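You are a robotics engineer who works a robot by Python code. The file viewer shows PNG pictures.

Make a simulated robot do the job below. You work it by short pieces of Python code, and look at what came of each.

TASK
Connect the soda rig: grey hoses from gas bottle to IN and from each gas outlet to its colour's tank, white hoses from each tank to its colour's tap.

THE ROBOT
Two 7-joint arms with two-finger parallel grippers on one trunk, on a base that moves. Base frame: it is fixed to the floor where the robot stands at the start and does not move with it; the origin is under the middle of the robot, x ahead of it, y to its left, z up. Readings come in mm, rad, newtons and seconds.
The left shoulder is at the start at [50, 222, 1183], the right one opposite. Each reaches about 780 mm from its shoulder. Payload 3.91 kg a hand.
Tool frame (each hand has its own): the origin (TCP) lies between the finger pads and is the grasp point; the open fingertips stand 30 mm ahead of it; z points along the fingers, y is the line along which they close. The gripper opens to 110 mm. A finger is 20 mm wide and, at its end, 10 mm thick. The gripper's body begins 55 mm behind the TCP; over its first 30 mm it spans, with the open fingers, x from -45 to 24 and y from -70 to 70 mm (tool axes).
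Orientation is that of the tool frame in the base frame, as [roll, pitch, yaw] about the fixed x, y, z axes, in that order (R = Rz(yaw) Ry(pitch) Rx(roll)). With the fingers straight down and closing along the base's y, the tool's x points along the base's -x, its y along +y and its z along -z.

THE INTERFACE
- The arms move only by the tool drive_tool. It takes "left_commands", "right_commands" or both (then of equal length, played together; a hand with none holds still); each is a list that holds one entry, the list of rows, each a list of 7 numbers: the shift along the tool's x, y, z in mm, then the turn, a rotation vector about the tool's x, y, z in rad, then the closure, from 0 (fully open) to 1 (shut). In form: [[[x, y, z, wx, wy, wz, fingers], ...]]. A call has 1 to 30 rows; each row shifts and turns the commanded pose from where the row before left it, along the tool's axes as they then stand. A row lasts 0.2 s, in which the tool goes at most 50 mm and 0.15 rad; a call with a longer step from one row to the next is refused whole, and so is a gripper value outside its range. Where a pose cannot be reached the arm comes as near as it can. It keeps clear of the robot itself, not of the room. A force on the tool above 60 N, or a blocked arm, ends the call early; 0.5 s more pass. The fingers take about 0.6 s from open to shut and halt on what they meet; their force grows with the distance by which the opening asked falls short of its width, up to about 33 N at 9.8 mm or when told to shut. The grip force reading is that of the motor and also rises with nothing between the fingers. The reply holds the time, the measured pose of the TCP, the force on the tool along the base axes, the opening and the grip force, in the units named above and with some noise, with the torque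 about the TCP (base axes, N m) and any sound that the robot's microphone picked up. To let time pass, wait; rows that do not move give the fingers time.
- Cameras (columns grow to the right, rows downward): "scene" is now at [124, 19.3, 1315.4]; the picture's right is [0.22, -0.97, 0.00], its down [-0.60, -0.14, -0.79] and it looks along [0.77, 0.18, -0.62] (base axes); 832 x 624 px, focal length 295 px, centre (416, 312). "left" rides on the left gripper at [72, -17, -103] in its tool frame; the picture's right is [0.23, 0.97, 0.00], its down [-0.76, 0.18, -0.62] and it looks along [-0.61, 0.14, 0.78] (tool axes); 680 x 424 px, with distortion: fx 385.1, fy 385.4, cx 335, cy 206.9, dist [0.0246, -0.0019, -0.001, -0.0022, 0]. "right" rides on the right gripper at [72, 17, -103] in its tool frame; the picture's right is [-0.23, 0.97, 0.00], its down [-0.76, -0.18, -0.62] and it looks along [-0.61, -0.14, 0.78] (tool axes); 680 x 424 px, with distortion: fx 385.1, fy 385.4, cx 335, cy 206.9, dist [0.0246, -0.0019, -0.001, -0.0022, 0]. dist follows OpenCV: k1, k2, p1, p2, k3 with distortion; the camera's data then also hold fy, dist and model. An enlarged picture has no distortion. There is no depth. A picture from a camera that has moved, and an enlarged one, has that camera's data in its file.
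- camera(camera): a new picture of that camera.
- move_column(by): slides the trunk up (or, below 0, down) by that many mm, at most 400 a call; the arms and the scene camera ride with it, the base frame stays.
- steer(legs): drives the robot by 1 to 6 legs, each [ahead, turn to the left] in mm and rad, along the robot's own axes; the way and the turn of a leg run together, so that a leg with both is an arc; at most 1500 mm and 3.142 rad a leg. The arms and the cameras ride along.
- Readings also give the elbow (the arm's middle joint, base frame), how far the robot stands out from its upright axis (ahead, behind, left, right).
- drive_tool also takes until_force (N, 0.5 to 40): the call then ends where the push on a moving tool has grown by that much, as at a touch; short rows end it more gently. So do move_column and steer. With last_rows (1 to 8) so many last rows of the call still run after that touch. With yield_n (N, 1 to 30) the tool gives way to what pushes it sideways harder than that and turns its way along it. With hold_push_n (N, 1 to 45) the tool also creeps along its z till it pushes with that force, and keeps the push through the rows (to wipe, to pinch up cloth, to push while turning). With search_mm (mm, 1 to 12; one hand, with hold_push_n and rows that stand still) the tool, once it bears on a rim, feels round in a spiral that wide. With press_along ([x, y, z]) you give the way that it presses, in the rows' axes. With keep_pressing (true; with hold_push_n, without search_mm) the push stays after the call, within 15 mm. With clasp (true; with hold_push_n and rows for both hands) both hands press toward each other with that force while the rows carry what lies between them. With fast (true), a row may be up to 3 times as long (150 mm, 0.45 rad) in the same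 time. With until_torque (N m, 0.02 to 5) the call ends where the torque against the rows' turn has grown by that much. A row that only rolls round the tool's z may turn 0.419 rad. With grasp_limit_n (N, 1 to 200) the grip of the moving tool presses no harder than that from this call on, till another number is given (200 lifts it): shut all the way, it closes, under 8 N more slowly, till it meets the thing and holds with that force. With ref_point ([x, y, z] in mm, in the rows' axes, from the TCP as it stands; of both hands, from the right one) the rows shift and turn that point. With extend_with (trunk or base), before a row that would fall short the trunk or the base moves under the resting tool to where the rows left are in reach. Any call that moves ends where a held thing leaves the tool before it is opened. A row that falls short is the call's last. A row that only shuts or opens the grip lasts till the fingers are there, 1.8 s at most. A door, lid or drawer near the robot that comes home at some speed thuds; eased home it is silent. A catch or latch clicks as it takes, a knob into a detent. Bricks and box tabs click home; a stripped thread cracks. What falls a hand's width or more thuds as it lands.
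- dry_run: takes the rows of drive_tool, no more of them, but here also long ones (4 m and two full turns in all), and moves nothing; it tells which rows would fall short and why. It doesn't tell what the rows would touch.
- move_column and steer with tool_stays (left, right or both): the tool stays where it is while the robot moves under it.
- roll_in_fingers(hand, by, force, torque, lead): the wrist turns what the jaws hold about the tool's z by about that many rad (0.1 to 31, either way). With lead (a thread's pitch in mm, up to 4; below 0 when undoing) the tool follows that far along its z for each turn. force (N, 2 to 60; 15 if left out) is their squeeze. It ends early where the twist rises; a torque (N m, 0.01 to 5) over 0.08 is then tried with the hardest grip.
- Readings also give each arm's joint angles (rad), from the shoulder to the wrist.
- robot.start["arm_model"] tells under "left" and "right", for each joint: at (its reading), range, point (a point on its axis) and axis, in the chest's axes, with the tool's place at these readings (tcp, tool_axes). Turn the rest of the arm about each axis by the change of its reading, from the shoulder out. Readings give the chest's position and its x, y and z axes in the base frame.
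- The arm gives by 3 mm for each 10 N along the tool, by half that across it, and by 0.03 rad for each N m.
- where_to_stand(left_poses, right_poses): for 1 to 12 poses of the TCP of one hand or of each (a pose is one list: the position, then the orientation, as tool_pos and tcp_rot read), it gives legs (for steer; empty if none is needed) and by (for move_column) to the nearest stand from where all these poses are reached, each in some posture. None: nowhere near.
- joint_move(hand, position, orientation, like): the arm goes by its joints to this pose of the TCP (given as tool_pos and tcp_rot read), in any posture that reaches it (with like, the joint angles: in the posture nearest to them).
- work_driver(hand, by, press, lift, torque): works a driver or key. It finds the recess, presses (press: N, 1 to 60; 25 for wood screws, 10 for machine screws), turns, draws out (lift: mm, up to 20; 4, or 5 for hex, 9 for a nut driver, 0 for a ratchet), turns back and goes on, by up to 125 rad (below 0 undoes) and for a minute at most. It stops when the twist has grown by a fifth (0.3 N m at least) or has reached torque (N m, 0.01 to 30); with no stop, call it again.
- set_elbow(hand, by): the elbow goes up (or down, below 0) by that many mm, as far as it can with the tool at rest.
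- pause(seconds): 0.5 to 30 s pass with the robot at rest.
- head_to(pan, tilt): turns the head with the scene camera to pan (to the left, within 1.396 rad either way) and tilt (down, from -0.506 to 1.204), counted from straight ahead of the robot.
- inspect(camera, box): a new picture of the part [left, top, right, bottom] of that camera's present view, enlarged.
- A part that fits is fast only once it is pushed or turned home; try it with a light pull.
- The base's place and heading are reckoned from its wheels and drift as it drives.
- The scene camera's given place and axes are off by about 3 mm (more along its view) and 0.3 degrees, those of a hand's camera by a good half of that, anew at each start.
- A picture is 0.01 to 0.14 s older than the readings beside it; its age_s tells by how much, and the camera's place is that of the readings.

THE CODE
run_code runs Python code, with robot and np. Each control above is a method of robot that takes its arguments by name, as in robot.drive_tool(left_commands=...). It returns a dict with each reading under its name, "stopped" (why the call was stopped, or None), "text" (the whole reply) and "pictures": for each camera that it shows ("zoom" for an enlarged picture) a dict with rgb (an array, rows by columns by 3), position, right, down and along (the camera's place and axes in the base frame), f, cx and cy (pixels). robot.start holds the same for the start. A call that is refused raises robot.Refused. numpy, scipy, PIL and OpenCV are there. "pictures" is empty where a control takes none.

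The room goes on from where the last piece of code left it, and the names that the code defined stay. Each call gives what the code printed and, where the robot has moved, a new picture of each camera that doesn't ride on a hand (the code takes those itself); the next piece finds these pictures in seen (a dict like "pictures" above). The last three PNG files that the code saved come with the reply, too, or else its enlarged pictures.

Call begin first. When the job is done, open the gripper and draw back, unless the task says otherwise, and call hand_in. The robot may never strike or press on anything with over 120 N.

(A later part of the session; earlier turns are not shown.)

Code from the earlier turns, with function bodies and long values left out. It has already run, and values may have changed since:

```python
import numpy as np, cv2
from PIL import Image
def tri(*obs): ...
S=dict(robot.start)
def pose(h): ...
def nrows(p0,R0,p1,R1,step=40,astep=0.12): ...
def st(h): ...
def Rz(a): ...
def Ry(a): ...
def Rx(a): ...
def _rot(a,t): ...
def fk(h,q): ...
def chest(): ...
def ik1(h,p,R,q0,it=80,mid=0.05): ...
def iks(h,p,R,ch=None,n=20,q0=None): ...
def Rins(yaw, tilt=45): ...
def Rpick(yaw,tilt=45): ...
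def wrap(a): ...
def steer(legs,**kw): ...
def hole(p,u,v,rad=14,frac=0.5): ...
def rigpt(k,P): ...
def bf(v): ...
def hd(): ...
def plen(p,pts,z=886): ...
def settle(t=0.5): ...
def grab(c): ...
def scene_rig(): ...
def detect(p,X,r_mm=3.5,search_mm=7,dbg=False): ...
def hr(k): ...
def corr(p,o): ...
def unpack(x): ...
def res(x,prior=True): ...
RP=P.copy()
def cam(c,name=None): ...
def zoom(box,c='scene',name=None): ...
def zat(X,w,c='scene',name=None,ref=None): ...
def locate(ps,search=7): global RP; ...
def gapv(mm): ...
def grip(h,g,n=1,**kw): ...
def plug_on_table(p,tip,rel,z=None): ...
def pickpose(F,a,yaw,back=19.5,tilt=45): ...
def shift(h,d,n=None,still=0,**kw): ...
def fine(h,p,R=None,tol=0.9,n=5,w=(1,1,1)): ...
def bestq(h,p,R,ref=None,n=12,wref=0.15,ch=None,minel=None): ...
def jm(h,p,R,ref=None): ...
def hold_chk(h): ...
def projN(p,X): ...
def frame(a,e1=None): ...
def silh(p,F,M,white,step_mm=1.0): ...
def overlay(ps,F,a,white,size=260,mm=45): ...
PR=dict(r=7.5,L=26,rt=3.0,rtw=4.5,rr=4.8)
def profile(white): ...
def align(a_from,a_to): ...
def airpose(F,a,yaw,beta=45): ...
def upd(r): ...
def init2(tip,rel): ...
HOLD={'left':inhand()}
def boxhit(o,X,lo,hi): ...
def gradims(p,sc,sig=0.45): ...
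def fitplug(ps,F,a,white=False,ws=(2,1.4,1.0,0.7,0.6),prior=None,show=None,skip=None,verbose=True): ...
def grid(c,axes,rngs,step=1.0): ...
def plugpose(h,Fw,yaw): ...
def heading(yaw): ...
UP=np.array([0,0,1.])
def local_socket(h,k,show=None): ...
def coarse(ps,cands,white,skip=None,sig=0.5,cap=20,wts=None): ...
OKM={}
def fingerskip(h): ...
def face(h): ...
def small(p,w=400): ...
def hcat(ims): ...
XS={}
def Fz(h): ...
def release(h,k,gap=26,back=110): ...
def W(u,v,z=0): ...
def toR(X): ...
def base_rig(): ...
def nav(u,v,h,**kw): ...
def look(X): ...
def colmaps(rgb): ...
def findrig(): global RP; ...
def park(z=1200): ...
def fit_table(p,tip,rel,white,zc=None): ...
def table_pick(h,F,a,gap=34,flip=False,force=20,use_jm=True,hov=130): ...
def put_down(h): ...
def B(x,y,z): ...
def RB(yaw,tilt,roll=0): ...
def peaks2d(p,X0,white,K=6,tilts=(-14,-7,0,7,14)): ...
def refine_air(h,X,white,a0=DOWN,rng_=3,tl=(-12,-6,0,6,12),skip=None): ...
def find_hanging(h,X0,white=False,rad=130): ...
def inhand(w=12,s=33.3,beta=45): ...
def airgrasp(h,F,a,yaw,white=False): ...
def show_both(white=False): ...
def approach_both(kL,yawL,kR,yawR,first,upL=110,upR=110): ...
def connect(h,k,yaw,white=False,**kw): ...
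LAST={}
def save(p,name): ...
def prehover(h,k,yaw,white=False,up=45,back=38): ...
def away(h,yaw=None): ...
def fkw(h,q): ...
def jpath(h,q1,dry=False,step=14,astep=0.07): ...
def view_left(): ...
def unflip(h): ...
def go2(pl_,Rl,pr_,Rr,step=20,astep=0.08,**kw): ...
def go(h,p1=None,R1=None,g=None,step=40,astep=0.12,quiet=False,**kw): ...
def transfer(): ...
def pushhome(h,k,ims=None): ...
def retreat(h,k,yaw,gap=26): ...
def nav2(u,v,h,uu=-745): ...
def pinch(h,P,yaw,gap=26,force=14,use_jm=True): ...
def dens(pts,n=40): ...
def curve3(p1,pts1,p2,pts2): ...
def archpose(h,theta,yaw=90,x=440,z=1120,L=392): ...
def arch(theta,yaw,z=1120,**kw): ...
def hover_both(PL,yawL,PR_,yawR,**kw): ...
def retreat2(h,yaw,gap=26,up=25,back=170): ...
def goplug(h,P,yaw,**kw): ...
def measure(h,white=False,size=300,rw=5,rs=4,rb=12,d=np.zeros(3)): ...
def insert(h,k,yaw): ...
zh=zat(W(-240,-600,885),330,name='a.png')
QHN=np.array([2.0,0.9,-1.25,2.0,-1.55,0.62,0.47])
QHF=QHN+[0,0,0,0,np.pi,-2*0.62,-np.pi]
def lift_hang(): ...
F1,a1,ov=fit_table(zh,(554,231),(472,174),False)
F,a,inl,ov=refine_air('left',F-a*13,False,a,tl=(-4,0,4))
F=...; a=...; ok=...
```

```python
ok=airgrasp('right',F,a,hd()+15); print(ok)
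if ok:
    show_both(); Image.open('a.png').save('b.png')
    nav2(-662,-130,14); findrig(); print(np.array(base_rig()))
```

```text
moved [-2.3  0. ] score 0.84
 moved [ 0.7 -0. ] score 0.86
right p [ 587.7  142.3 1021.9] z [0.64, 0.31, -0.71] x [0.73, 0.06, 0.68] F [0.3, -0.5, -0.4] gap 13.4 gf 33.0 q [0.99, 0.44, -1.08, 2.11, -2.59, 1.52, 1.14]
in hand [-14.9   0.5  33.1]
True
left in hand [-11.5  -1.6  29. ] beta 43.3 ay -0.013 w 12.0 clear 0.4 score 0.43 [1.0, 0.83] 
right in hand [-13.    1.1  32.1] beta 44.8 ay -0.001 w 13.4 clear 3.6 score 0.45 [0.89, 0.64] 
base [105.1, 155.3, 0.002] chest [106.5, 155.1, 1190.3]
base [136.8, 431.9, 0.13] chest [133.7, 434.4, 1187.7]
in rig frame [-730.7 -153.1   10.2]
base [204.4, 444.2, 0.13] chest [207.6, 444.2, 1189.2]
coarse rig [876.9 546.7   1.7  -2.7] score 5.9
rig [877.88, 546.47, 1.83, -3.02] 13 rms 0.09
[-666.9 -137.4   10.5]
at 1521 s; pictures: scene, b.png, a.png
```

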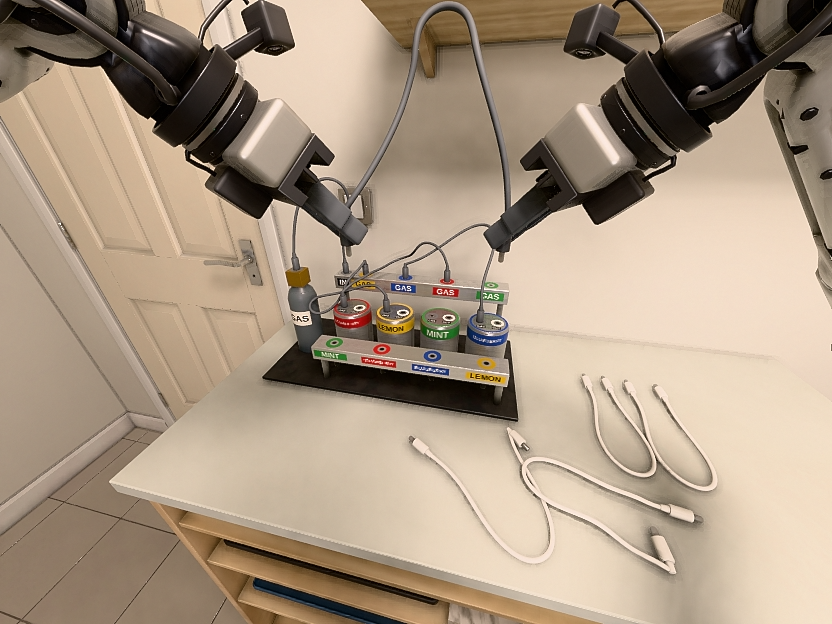

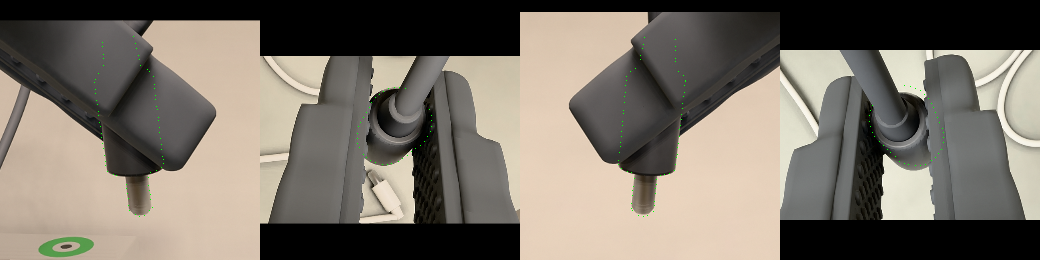

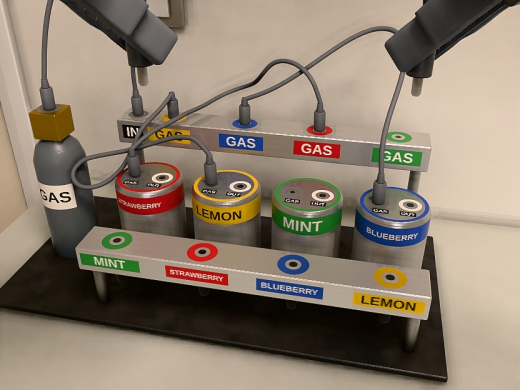

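```python
yawL=RP[3]-22; yawR=RP[3]+40
print(hover_both(W(-150,0,1150),yawL,W(-150,-190,1180),yawR))
print(hover_both(W(-60,-10,1080),yawL,W(-110,-200,1150),yawR,step=12,until_force=5))
look(rigpt('Gg',RP)+UP*60)
ok=connect('left','Gg',yawL)
```

```text
True
True
socket offsets {'Oy': [-1.1, 0.5], 'Gg': [-0.9, 0.8], 'Og': [-0.9, 0.9], 'Ty': [-0.8, 1.3]} -> [-0.9  0.8  0. ]
left in hand [-13.4  -0.4  27.8] beta 43.3 ay -0.007 w 9.9 clear 0.8 score 0.35 [0.97, 0.91] 
hover [-0.1 -0.5 20. ] [-0.4, -0.5, -0.3]
entered [ 0.2 -0.8  7.8] [2.7, 0.2, 4.3]
  > heard: snap
['push z1.4 F10', 'pull z1.4 F1.9', 'pull z1.5 F-3.5'] Gg SEATED
at 1546 s; pictures: scene, l.png, a.png
```

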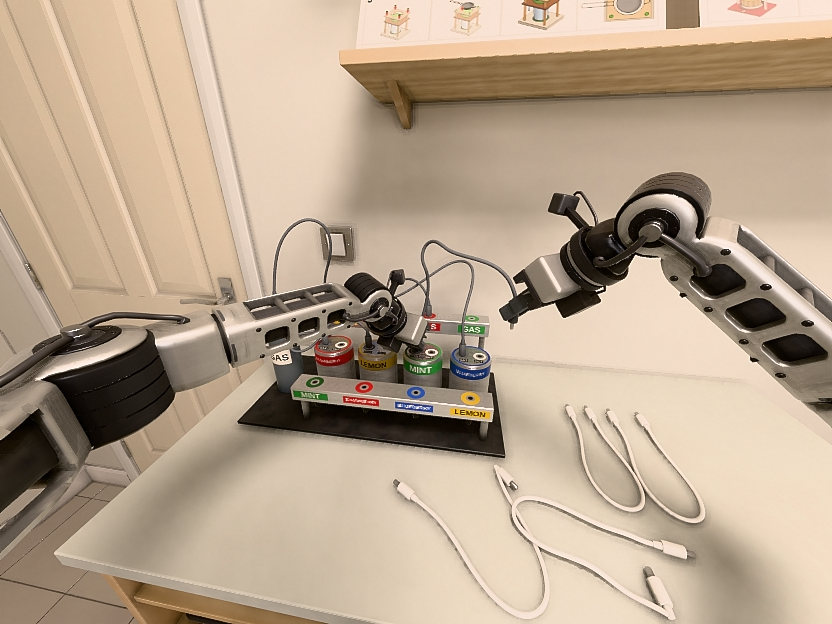

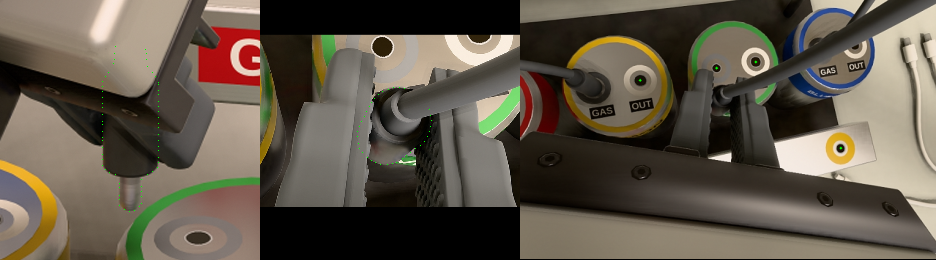

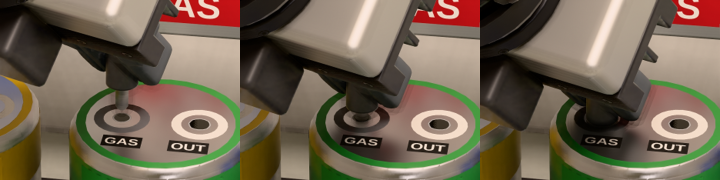

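```python
ok=retreat2('left',yawL,gap=24,up=30,back=130); print(ok)
if ok:
    shift('left',UP*70-heading(yawL)*30); away('left')
    ok=goplug('right',W(-40,-200,1175),yawR) and goplug('right',W(55,-200,1170),yawR) and goplug('right',W(66,-182,1110),yawR)
look(rigpt('Mg',RP)+UP*60)
if ok: print(prehover('right','Mg',yawR))
save(small(zat(W(40,-80,1130),480),600),'a.png')
```

```text
True
socket offsets {'Mg': [-0.8, -1.4], 'Oy': [-1.4, -0.9], 'Og': [-0.9, -1.1]} -> [-0.8 -1.4  0. ]
right in hand [-15.6   1.3  28.5] beta 43.5 ay 0.022 w 8.8 clear 2.8 score 0.47 [0.98, 0.77] 
True
at 1572 s; pictures: scene, l.png, a.png
```

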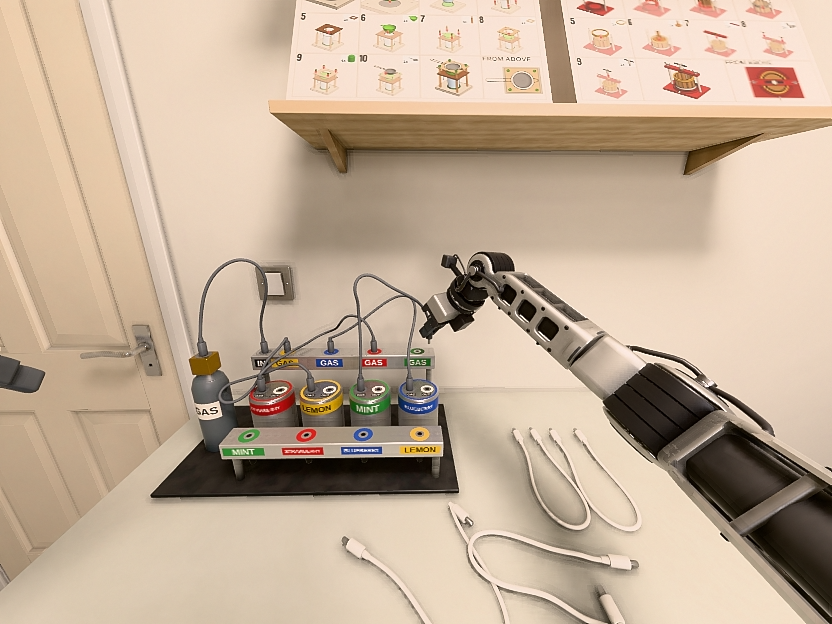

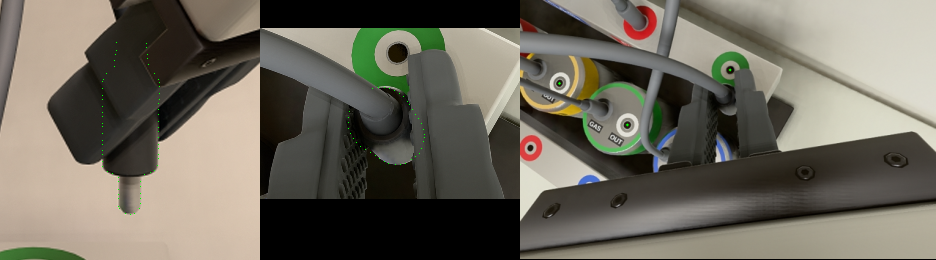

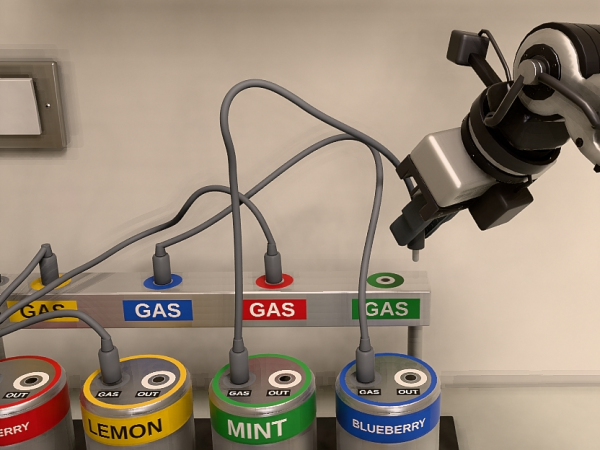

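```python
ok=insert('right','Mg',yawR)
if ok: ok=retreat2('right',yawR,gap=26,up=35,back=130); print(ok)
if ok:
    shift('right',UP*50-heading(yawR)*30); go('right',B(480,-380,1200),RB(10,45),quiet=True); away('right')
look(W(0,0,1080)); save(zat(W(20,30,1100),620),'b.png')
```

```text
hover [ 0.2  0.2 19.1] [0.5, 0.7, -0.6]
entered [ 0.6 -0.7  9.9] [0.1, -1.8, 4.6]
  > heard: snap
['push z4.4 F12', 'push z1.0 F14', 'pull z1.0 F3.5', 'pull z0.8 F-4.1'] Mg SEATED
True
at 1603 s; pictures: scene, a.png, b.png
```

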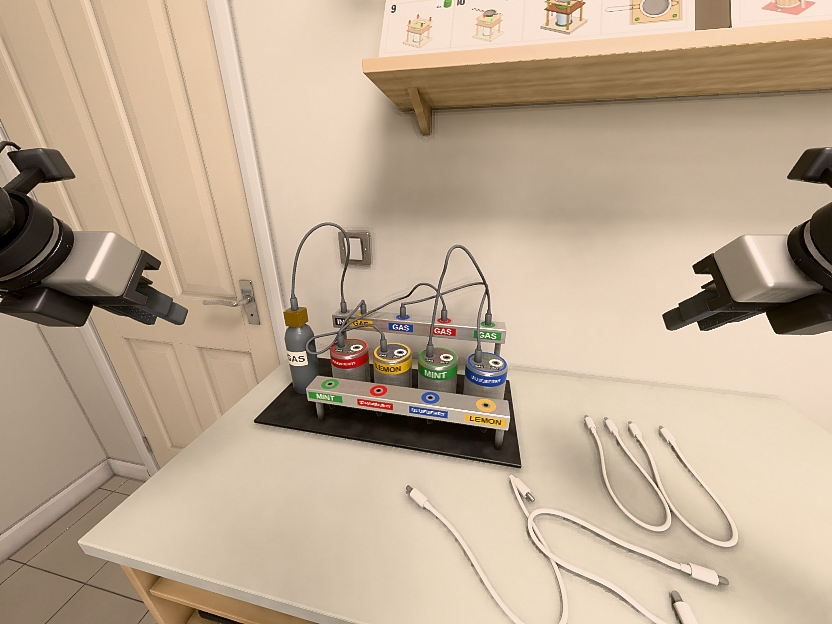

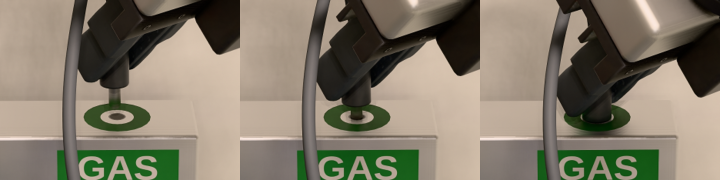

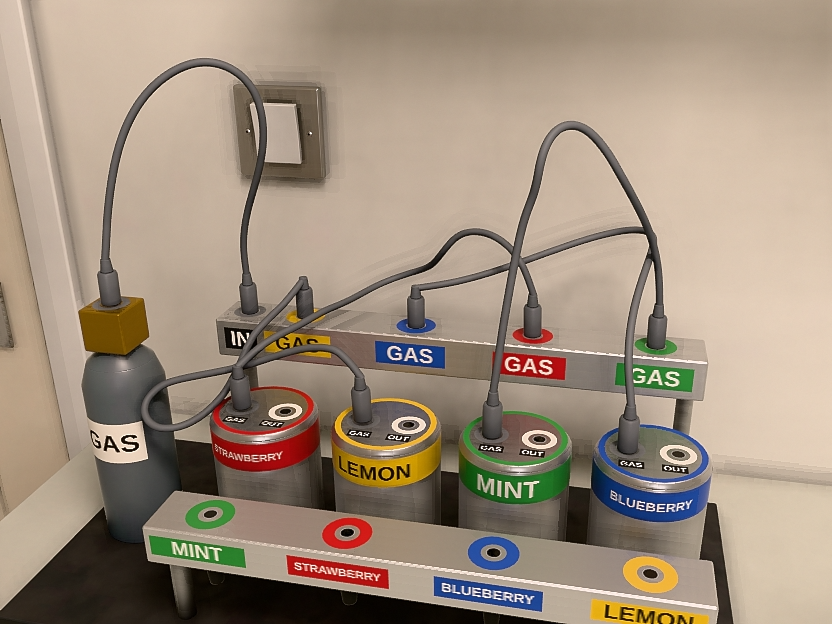

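```python
r=steer([[-70,0],[0,-0.45]]); look(W(-240,-300,880)); zh=zat(W(-230,-280,885),560,name='a.png'); print(np.array(base_rig()))
```

```text
base [138.6, 436.4, -0.319] chest [136.9, 435.2, 1182.6]
[-733.9 -150.   -15.3]
at 1608 s; pictures: scene, a.png
```

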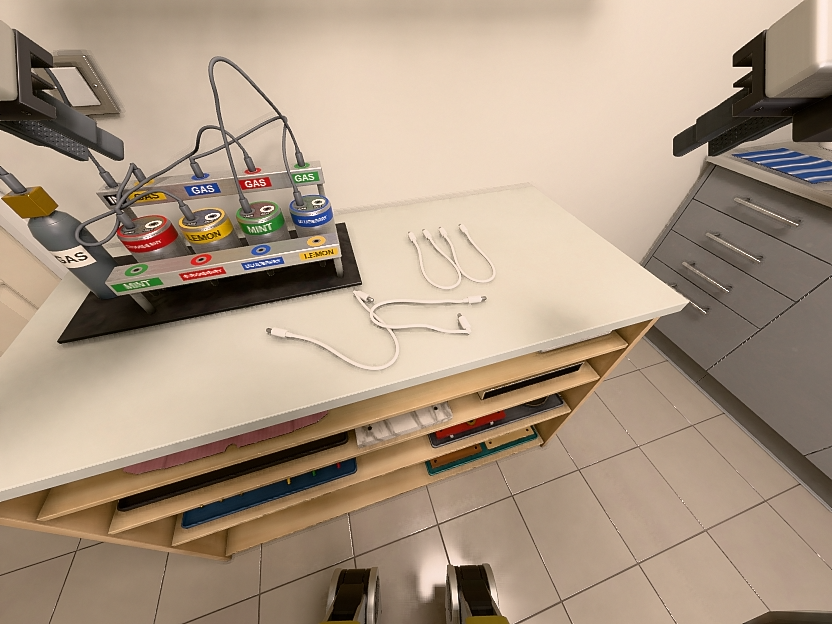

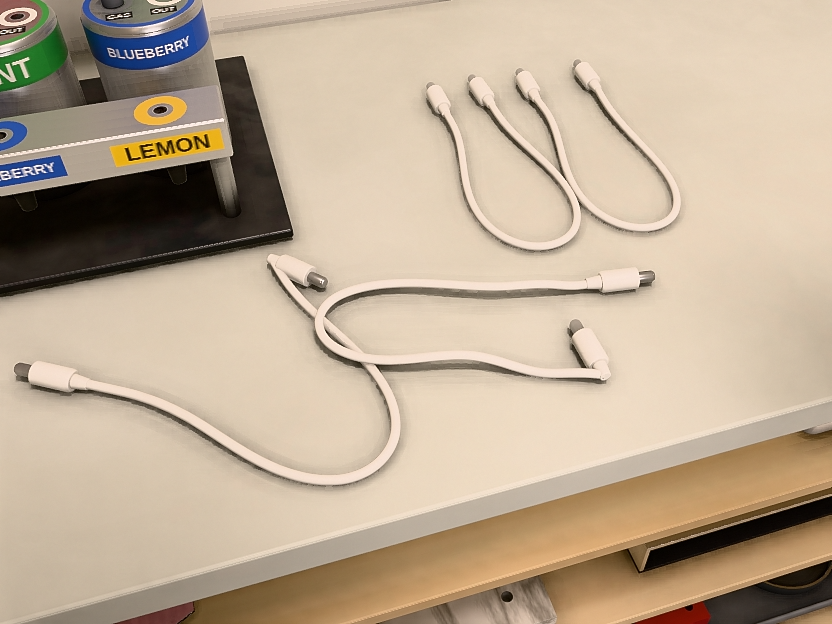

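```python
F1,a1,ov=fit_table(zh,(654,277),(587,283),True)
ok=table_pick('right',F1,a1); print(ok)
if ok: ok=lift_hang()
if ok:
    view_left(); settle(2); F,a=find_hanging('left',B(420,-30,990),True,rad=160)
```

```text
face [611.1 124.9 886.3] yaw -102.5 len 47.9
plug F [612.7 124.9 885.5] a [-0.116, -0.991, -0.061] inl [0.93]
right p [ 614.   139.3 1039.2] z [0.0, -0.0, -1.0] x [-0.12, -0.99, 0.0] F [0.2, 1.4, -0.7] gap 26.5 gf 0.0 q [1.71, 0.41, -1.64, 1.2, -1.44, 1.6, 2.16]
touch at 911.0
right p [615.1 136.9 933.2] z [0.0, -0.0, -1.0] x [-0.12, -0.99, 0.0] F [0.0, 0.5, -1.3] gap 12.8 gf 19.1 q [1.54, 0.4, -1.7, 1.19, -1.55, 1.42, 2.16]
True
path  [[646.0, 164.0, 1120.0], [636.0, 196.0, 1221.0], [585.0, 231.0, 1325.0], [526.0, 256.0, 1384.0]]
right p [ 526.7  253.6 1385.4] z [0.79, 0.6, -0.1] x [0.07, 0.07, 1.0] F [0.2, -0.9, -0.4] gap 12.8 gf 19.7 q [1.83, 0.86, -1.04, 2.0, -1.61, 0.74, 0.46]
found [581.  266.8 979.3] score 1.78
plug F [580.8 267.2 967. ] a [-0.003, -0.011, -1.0] inl [0.79, 0.79]
at 1644 s; pictures: scene, a.png
```

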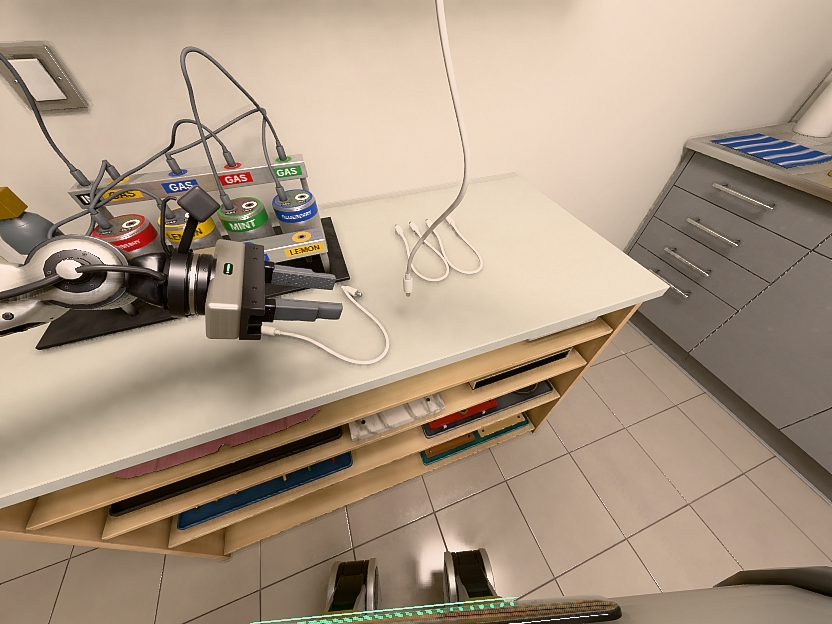

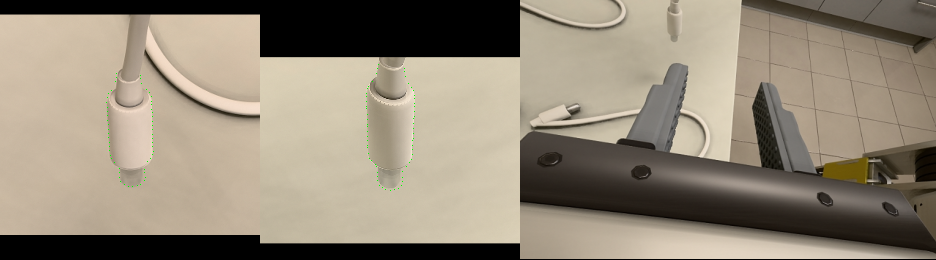

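```python
def inhand(w=11.5,s=34.6,beta=45):
    b=np.radians(beta); at=np.array([-np.sin(b),0,np.cos(b)]); wt=np.array([np.cos(b),0,np.sin(b)]); return w*wt+s*at,at
ok=airgrasp('left',F,a,hd()-50,True); print(ok)
if ok:
    Image.open('a.png').save('b.png'); ok=transfer()
    if ok: F,a=find_hanging('right',B(460,-10,1010),True,rad=170)
```

```text
moved [-1.5  0.8] score 0.77
left p [ 576.   278.5 1002.1] z [0.26, -0.67, -0.7] x [0.26, -0.65, 0.72] F [-0.5, 0.3, 0.2] gap 12.7 gf 33.0 q [1.49, 0.59, -1.66, 1.97, -2.18, 0.81, 0.74]
in hand [-17.6   0.2  32.2]
True
nothing found
at 1675 s; pictures: scene, b.png, a.png
```

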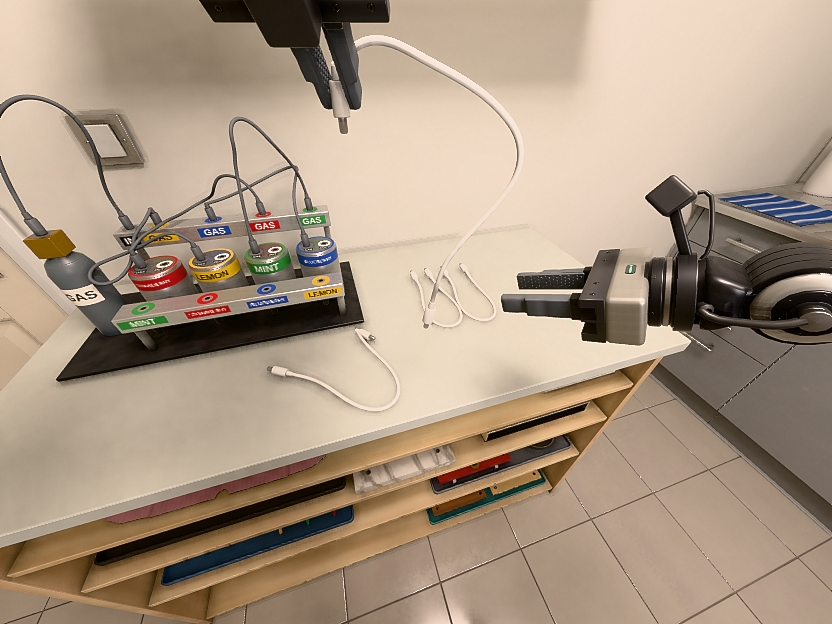

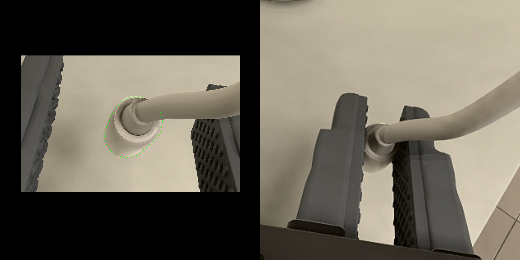

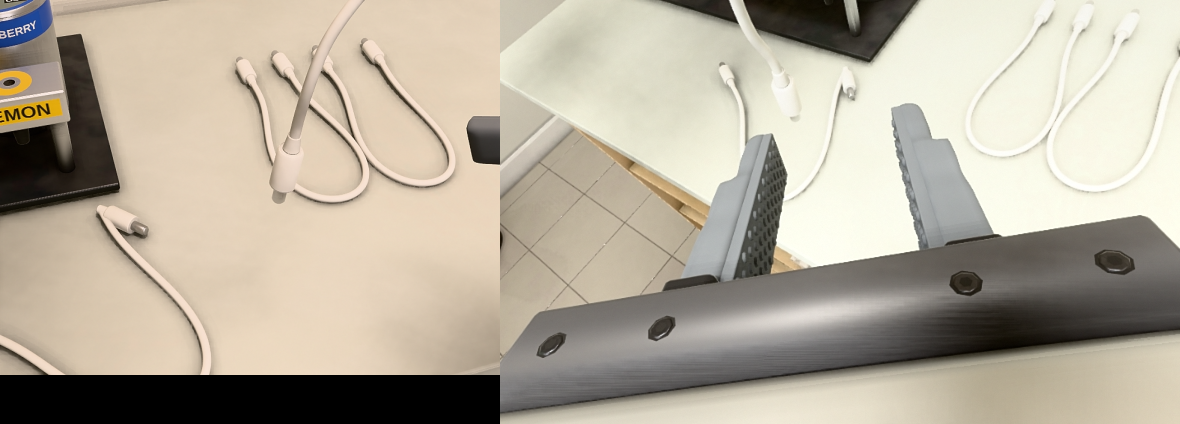

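```python
z=zat(B(460,-10,1010),300); pr=cam('right'); X,e=tri((z,287*832/500,170*832/500),(pr,288,101)); print(X,e)
pL0=pose('left')[0]; go('left',B(490,60,1290),RB(20,45),step=6,astep=0.03,quiet=True); settle(6)
X0=pose('left')[0]+Rz(25)@(X-pL0); print(X0)
F,a=find_hanging('right',X0,True,rad=100)
```

```text
[ 545.7  267.8 1038.9] [1.8, 1.8]
[ 637.8  250.8 1020.3]
found [ 648.4  255.7 1022.7] score 1.58
plug F [ 649.7  256.3 1011.3] a [0.028, 0.167, -0.986] inl [0.73, 0.78]
at 1689 s; pictures: scene, a.png
```

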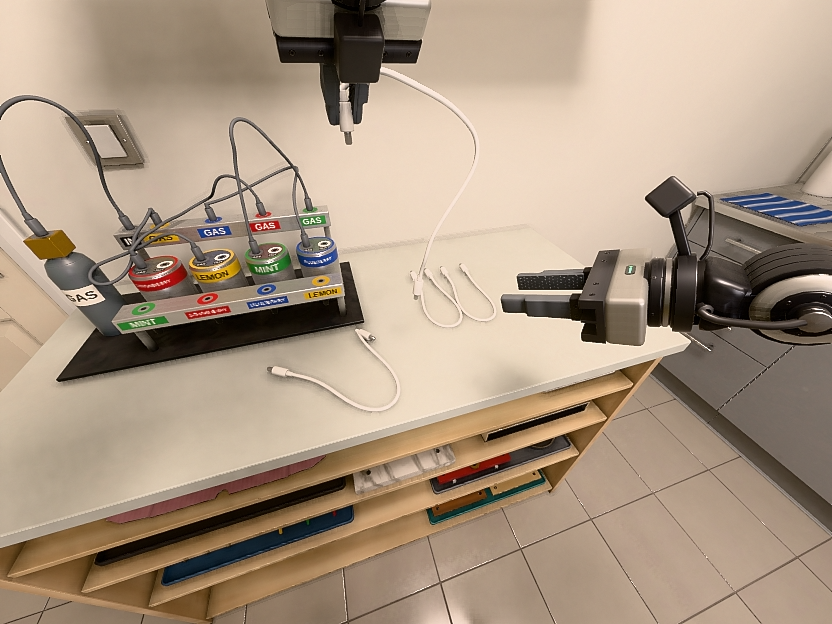

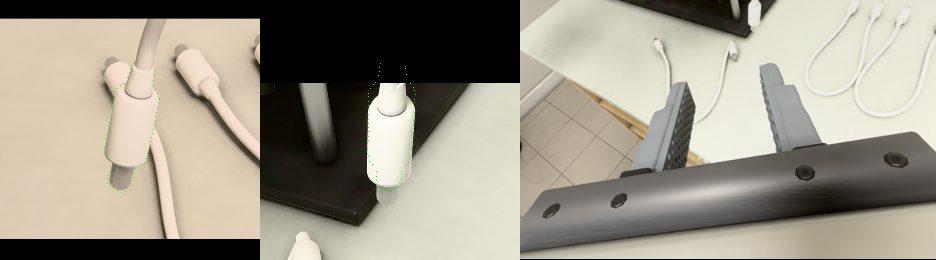

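```python
def view_at(h,X,yaw,tilt=68,dist=200):
    R=Rins(yaw,tilt); along=R@np.array([-0.5,0.14 if h=='left' else -0.14,0.86]); cp=np.array(X)-along/np.linalg.norm(along)*dist
    go(h,cp-R@np.array([72,-17 if h=='left' else 17,-103]),R,quiet=True)
view_at('right',F-a*13,hd()+55,75,215); settle(3)
F,a=find_hanging('right',F-a*13,True,rad=40)
```

```text
found [ 616.6  262.1 1030.4] score 1.65
plug F [ 612.9  261.2 1017.8] a [-0.253, -0.025, -0.967] inl [0.54, 0.59]
at 1695 s; pictures: scene, a.png
```

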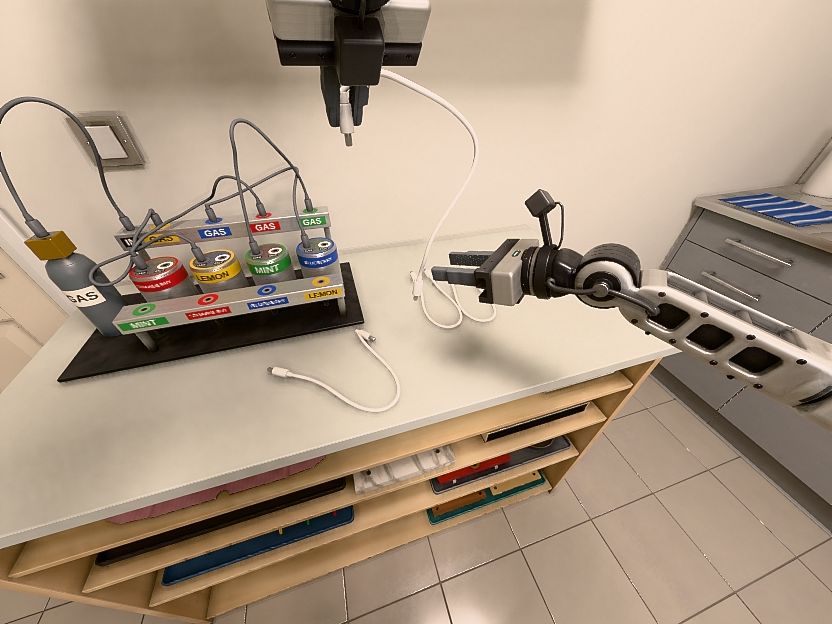

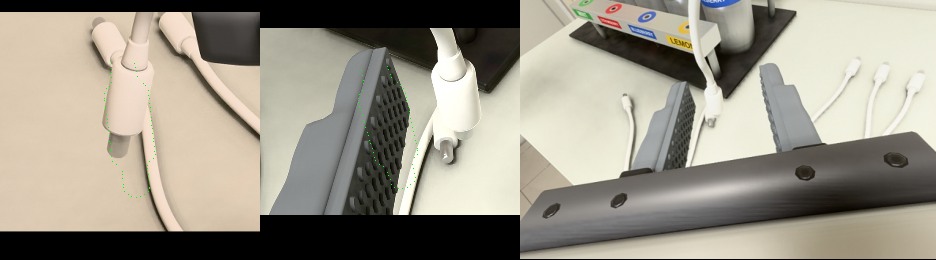

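```python
F,a,inl,ov=refine_air('right',np.array([648.4,255.7,1022.7]),True,np.array([0.028,0.167,-0.986]),rng_=6,tl=(-6,0,6)); save(ov,'a.png')
```

```text
plug F [ 641.6  255.2 1010.3] a [0.016, 0.167, -0.986] inl [0.76, 0.79]
at 1695 s; pictures: a.png
```

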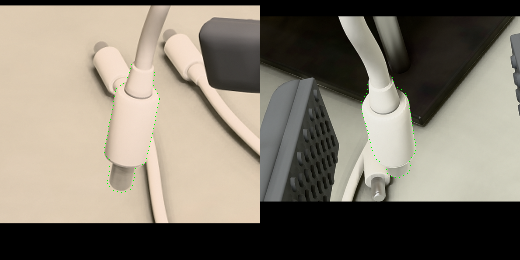

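```python
p,R=pose('right'); shift('right',-R[:,2]*40)
ok=airgrasp('right',F,a,hd()+15,True); print(ok)
if ok:
    show_both(True); Image.open('a.png').save('b.png')
    nav2(-690,-120,-5); findrig(); print(np.array(base_rig()))
```

```text
moved [0.7 1.5] score 0.96
right p [ 629.3  249.  1044.3] z [0.72, 0.08, -0.69] x [0.69, -0.16, 0.7] F [-0.3, 0.1, -0.6] gap 13.4 gf 33.2 q [1.1, 0.42, -1.04, 1.88, -2.49, 1.4, 1.0]
in hand [-15.8   0.4  33.3]
True
left in hand [-15.   -1.7  31.9] beta 44.3 ay 0.005 w 11.8 clear 4.8 score 0.48 [0.74, 0.93] 
right in hand [-13.6   1.3  32.1] beta 42.4 ay -0.025 w 12.5 clear 3.9 score 0.43 [0.58, 0.83] BAD
base [125.8, 472.6, -0.127] chest [126.6, 468.9, 1182.0]
in rig frame [-746.2 -117.    -4.2]
base [178.7, 462.6, -0.127] chest [179.6, 462.1, 1183.4]
coarse rig [877.9 549.5   1.8  -3. ] score 5.5
rig [877.66, 547.95, 1.78, -2.84] 10 rms 0.11
[-691.  -119.7   -4.4]
at 1720 s; pictures: scene, b.png, a.png
```

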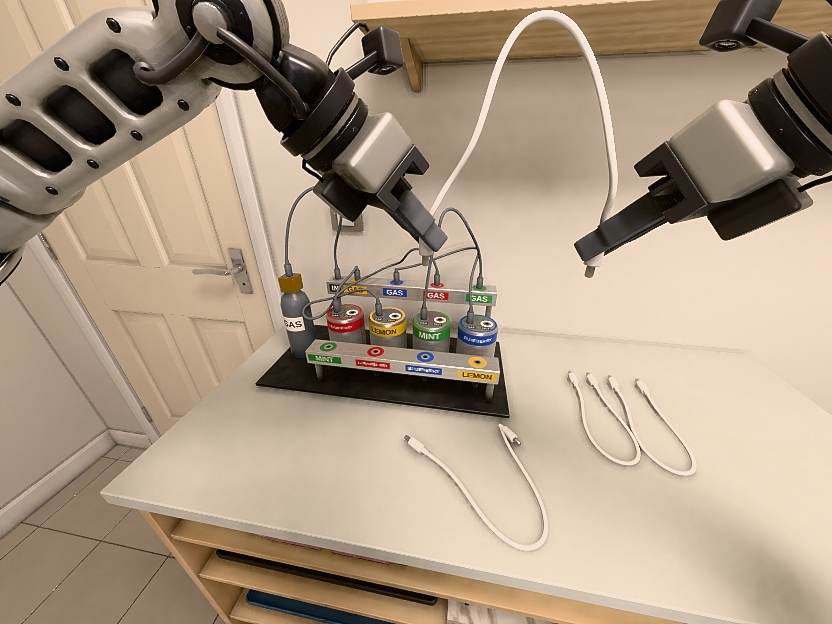

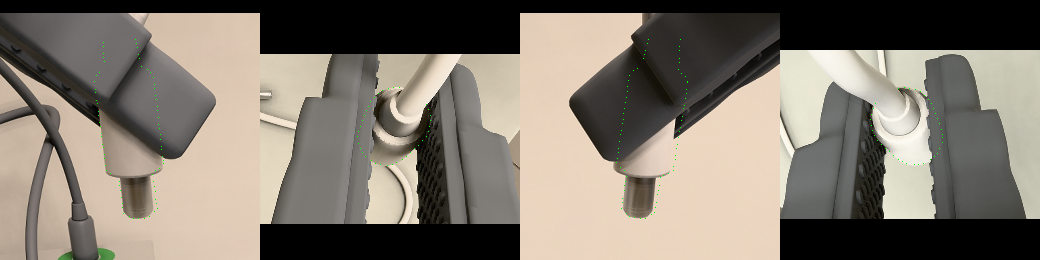

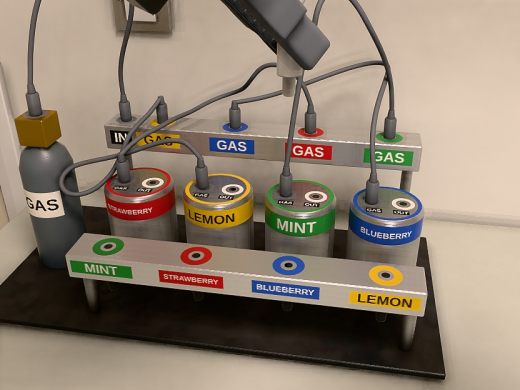

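```python
PR['rtw']=4.15
HOLD['right']=(np.array([-13.6,0,32.1]),inhand(beta=43.5)[1])
def measure1(h,white=True,size=260):
    settle(); p,R=pose(h); Ft,at=HOLD[h]; F=p+R@(Ft*[1,0,1]); a=R@at; zl=zat(F-a*10,70,h); wt=np.array([at[2],0,-at[0]])
    F2,_,s=coarse([zl],[(a,grid(F,[R@wt,R[:,1]],[4,1.5],0.25))],white,fingerskip(h),sig=0.3,cap=20); Ft2=R.T@(F2-p)
    OKM[h]=abs((Ft2-Ft)@wt)<3.2 and s>0.3; print(h,'in hand (own camera)',Ft2,'dw %.1f score %.2f'%((Ft2-Ft)@wt,s))
    if OKM[h]: HOLD[h]=(Ft2,at)
    return overlay([zl],F2,a,white,size=size,mm=35)
def prehover(h,k,yaw,white=False,up=45,back=38,solo=False):
    X=rigpt(k,RP); p,R=plugpose(h,X+UP*up-heading(yaw)*back,yaw); r=go(h,p,R,step=10,astep=0.08,quiet=True,until_force=5)
    if r['stopped']: return False
    XS[k]=local_socket(h,k,'/tmp/l.png')
    if not solo: ov=measure(h,white,size=260,d=XS[k]-X)
    if solo or not OKM[h]: ov=hcat(([] if solo else [ov])+[measure1(h,white)])
    save(hcat([ov,small(LAST['/tmp/l.png'],416)]),'l.png'); return OKM[h]
yawL=RP[3]+5; yawR=RP[3]+30
print(hover_both(W(-170,40,1150),yawL,W(-190,-170,1160),yawR))
print(hover_both(W(-80,25,1075),yawL,W(-150,-170,1110),yawR,step=12,until_force=5))
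look(rigpt('Oy',RP)+UP*60)
print(prehover('left','Oy',yawL,True))
```

```text
True
True
socket offsets {'Or': [-1.0, 1.3], 'Oy': [-1.0, 1.2], 'Og': [-0.9, 1.5], 'Ob': [-0.9, 1.7]} -> [-1.   1.2  0. ]
left in hand [-15.6  -1.   28.8] beta 44.9 ay 0.001 w 9.3 clear 3.1 score 0.38 [0.86, 0.9] 
True
at 1734 s; pictures: scene, l.png
```

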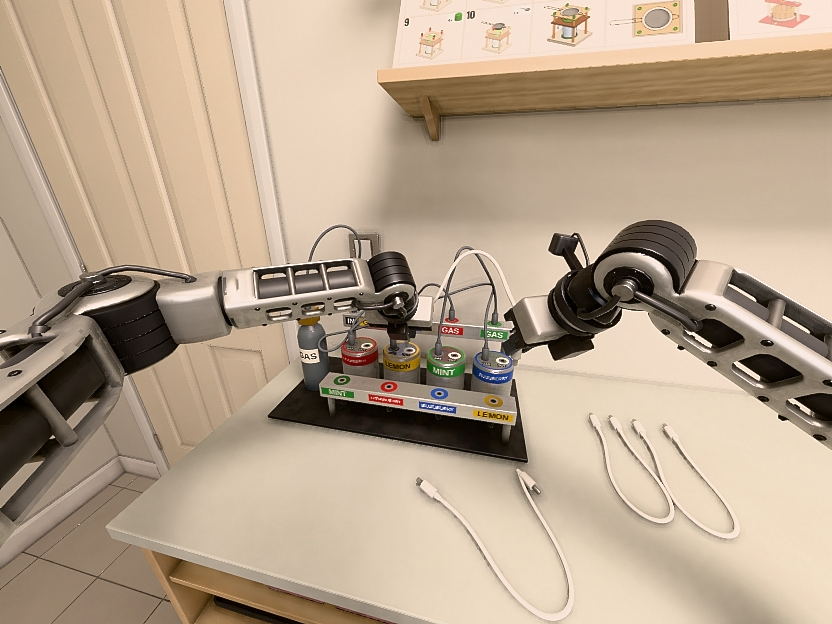

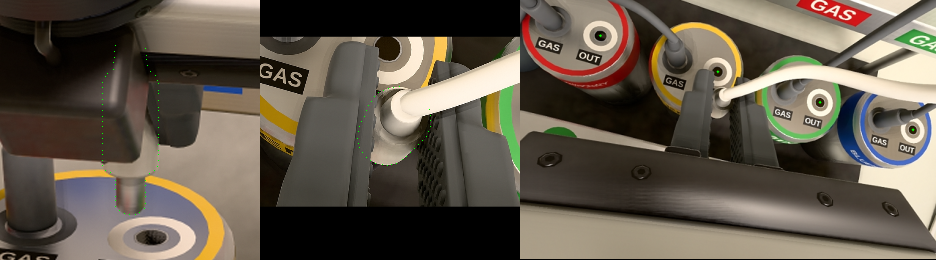

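```python
ok=insert('left','Oy',yawL)
print(ok)
st()
zat(rigpt('Oy',RP)+UP*20,160,'scene',name='a.png')
```

```text
hover [-0.2  0.8 20.3] [0.7, 0.4, 0.2]
entered [-0.3  1.   8.6] [0.1, -1.2, 5.1]
  > heard: snap
['push z2.5 F10', 'pull z2.5 F1.8', 'pull z1.7 F-6.9'] Oy SEATED
True
Traceback (most recent call last):
  File "code142", line 3, in <module>
    st()
    ~~^^
TypeError: st() missing 1 required positional argument: 'h'
at 1750 s; pictures: scene, a.png
```

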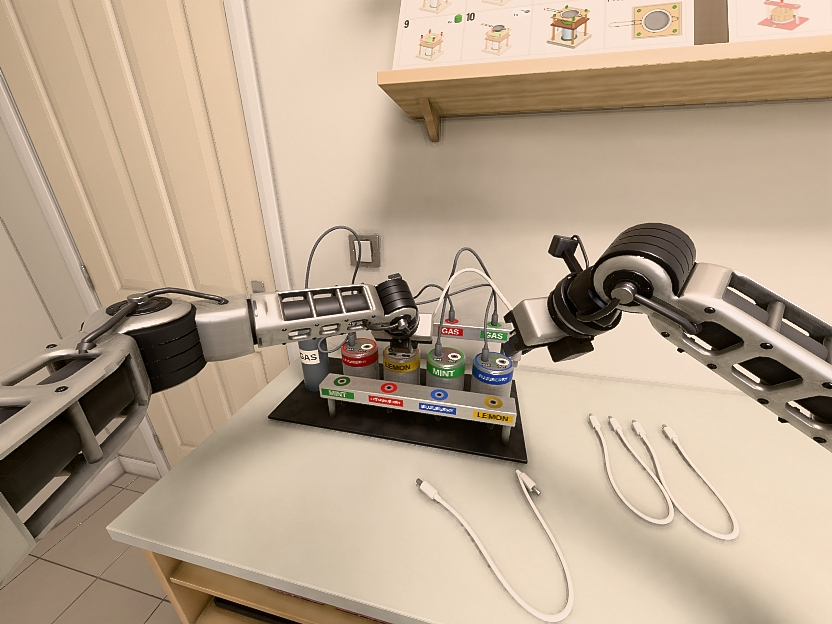

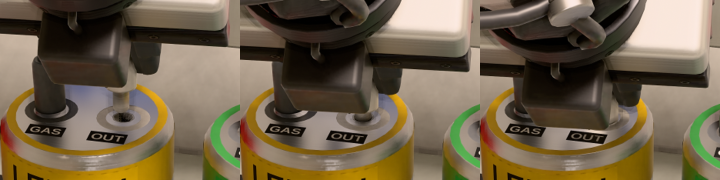

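```python
print(retreat2('left',yawL,gap=21,up=30,back=130))
st('left')
zat(rigpt('Oy',RP)+UP*60,350,'scene',name='a.png')
```

```text
True
left p [ 709.8  574.2 1090.5] z [0.71, 0.02, -0.71] x [0.71, 0.03, 0.71] F [1.0, 0.0, 0.1] gap 20.9 gf 0.0 q [1.76, 0.81, -1.65, 2.06, -2.21, 1.45, 1.47]
at 1759 s; pictures: scene, a.png
```

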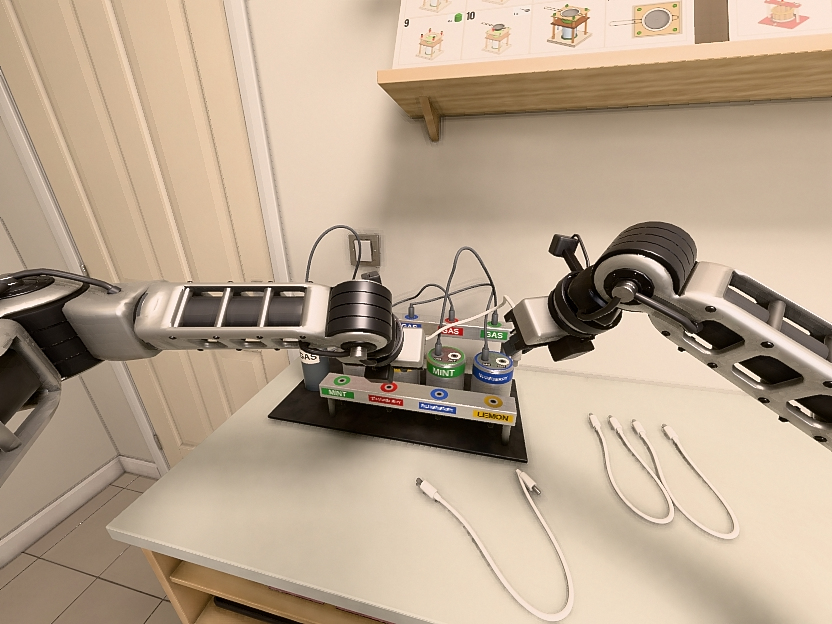

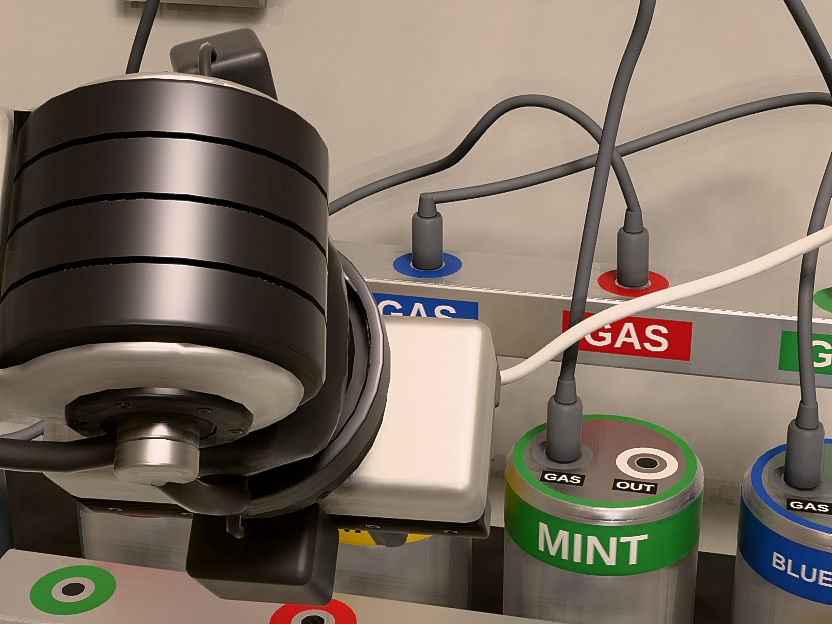

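```python
r=shift('left',UP*50-heading(yawL)*40,n=8,until_force=5); print(r['stopped'])
away('left'); st('left'); st('right')
look(W(-50,-70,1050))
zat(W(-50,-70,1070),420,'scene',name='a.png')
```

```text
None
left p [ 648.7  703.4 1220.9] z [0.7, -0.09, -0.71] x [0.7, -0.09, 0.71] F [-0.1, -0.4, 0.8] gap 20.9 gf 0.0 q [2.01, 1.3, -1.38, 2.16, -1.73, 1.5, 0.86]
right p [ 708.1  380.3 1143.5] z [0.61, 0.31, -0.73] x [0.65, 0.33, 0.69] F [-0.3, 0.5, -0.2] gap 13.1 gf 33.3 q [1.4, 0.4, -1.02, 1.73, -2.1, 1.44, 0.57]
at 1765 s; pictures: scene, a.png
```

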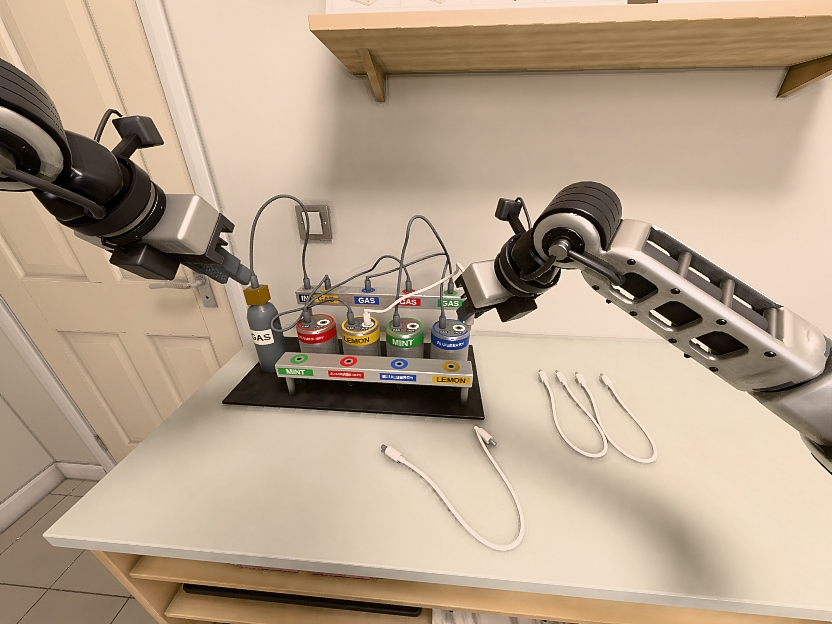

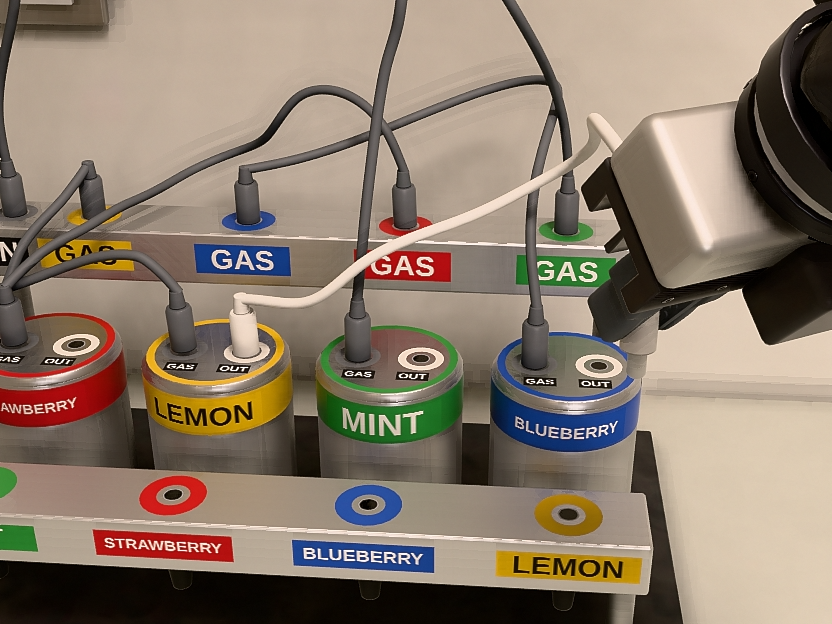

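```python
look(rigpt('Ty',RP)+UP*60)
ok=prehover('right','Ty',yawR,True); print(ok, XS['Ty']-rigpt('Ty',RP)); st('right')
zat(W(-50,-70,1070),420,'scene',name='a.png')
```

```text
socket offsets {'Tb': [0.7, 0.6], 'Ty': [0.7, 0.6]} -> [0.7 0.6 0. ]
right in hand [-14.    0.2  33.4] beta 44.7 ay -0.011 w 13.6 clear 5.2 score 0.34 [0.92, 1.0] 
True [0.7 0.6 0. ]
right p [ 728.6  381.8 1062.1] z [0.61, 0.31, -0.73] x [0.65, 0.33, 0.69] F [0.2, 1.1, -1.1] gap 13.0 gf 33.2 q [1.25, 0.42, -1.1, 1.69, -2.23, 1.28, 0.54]
at 1771 s; pictures: scene, l.png, a.png
```

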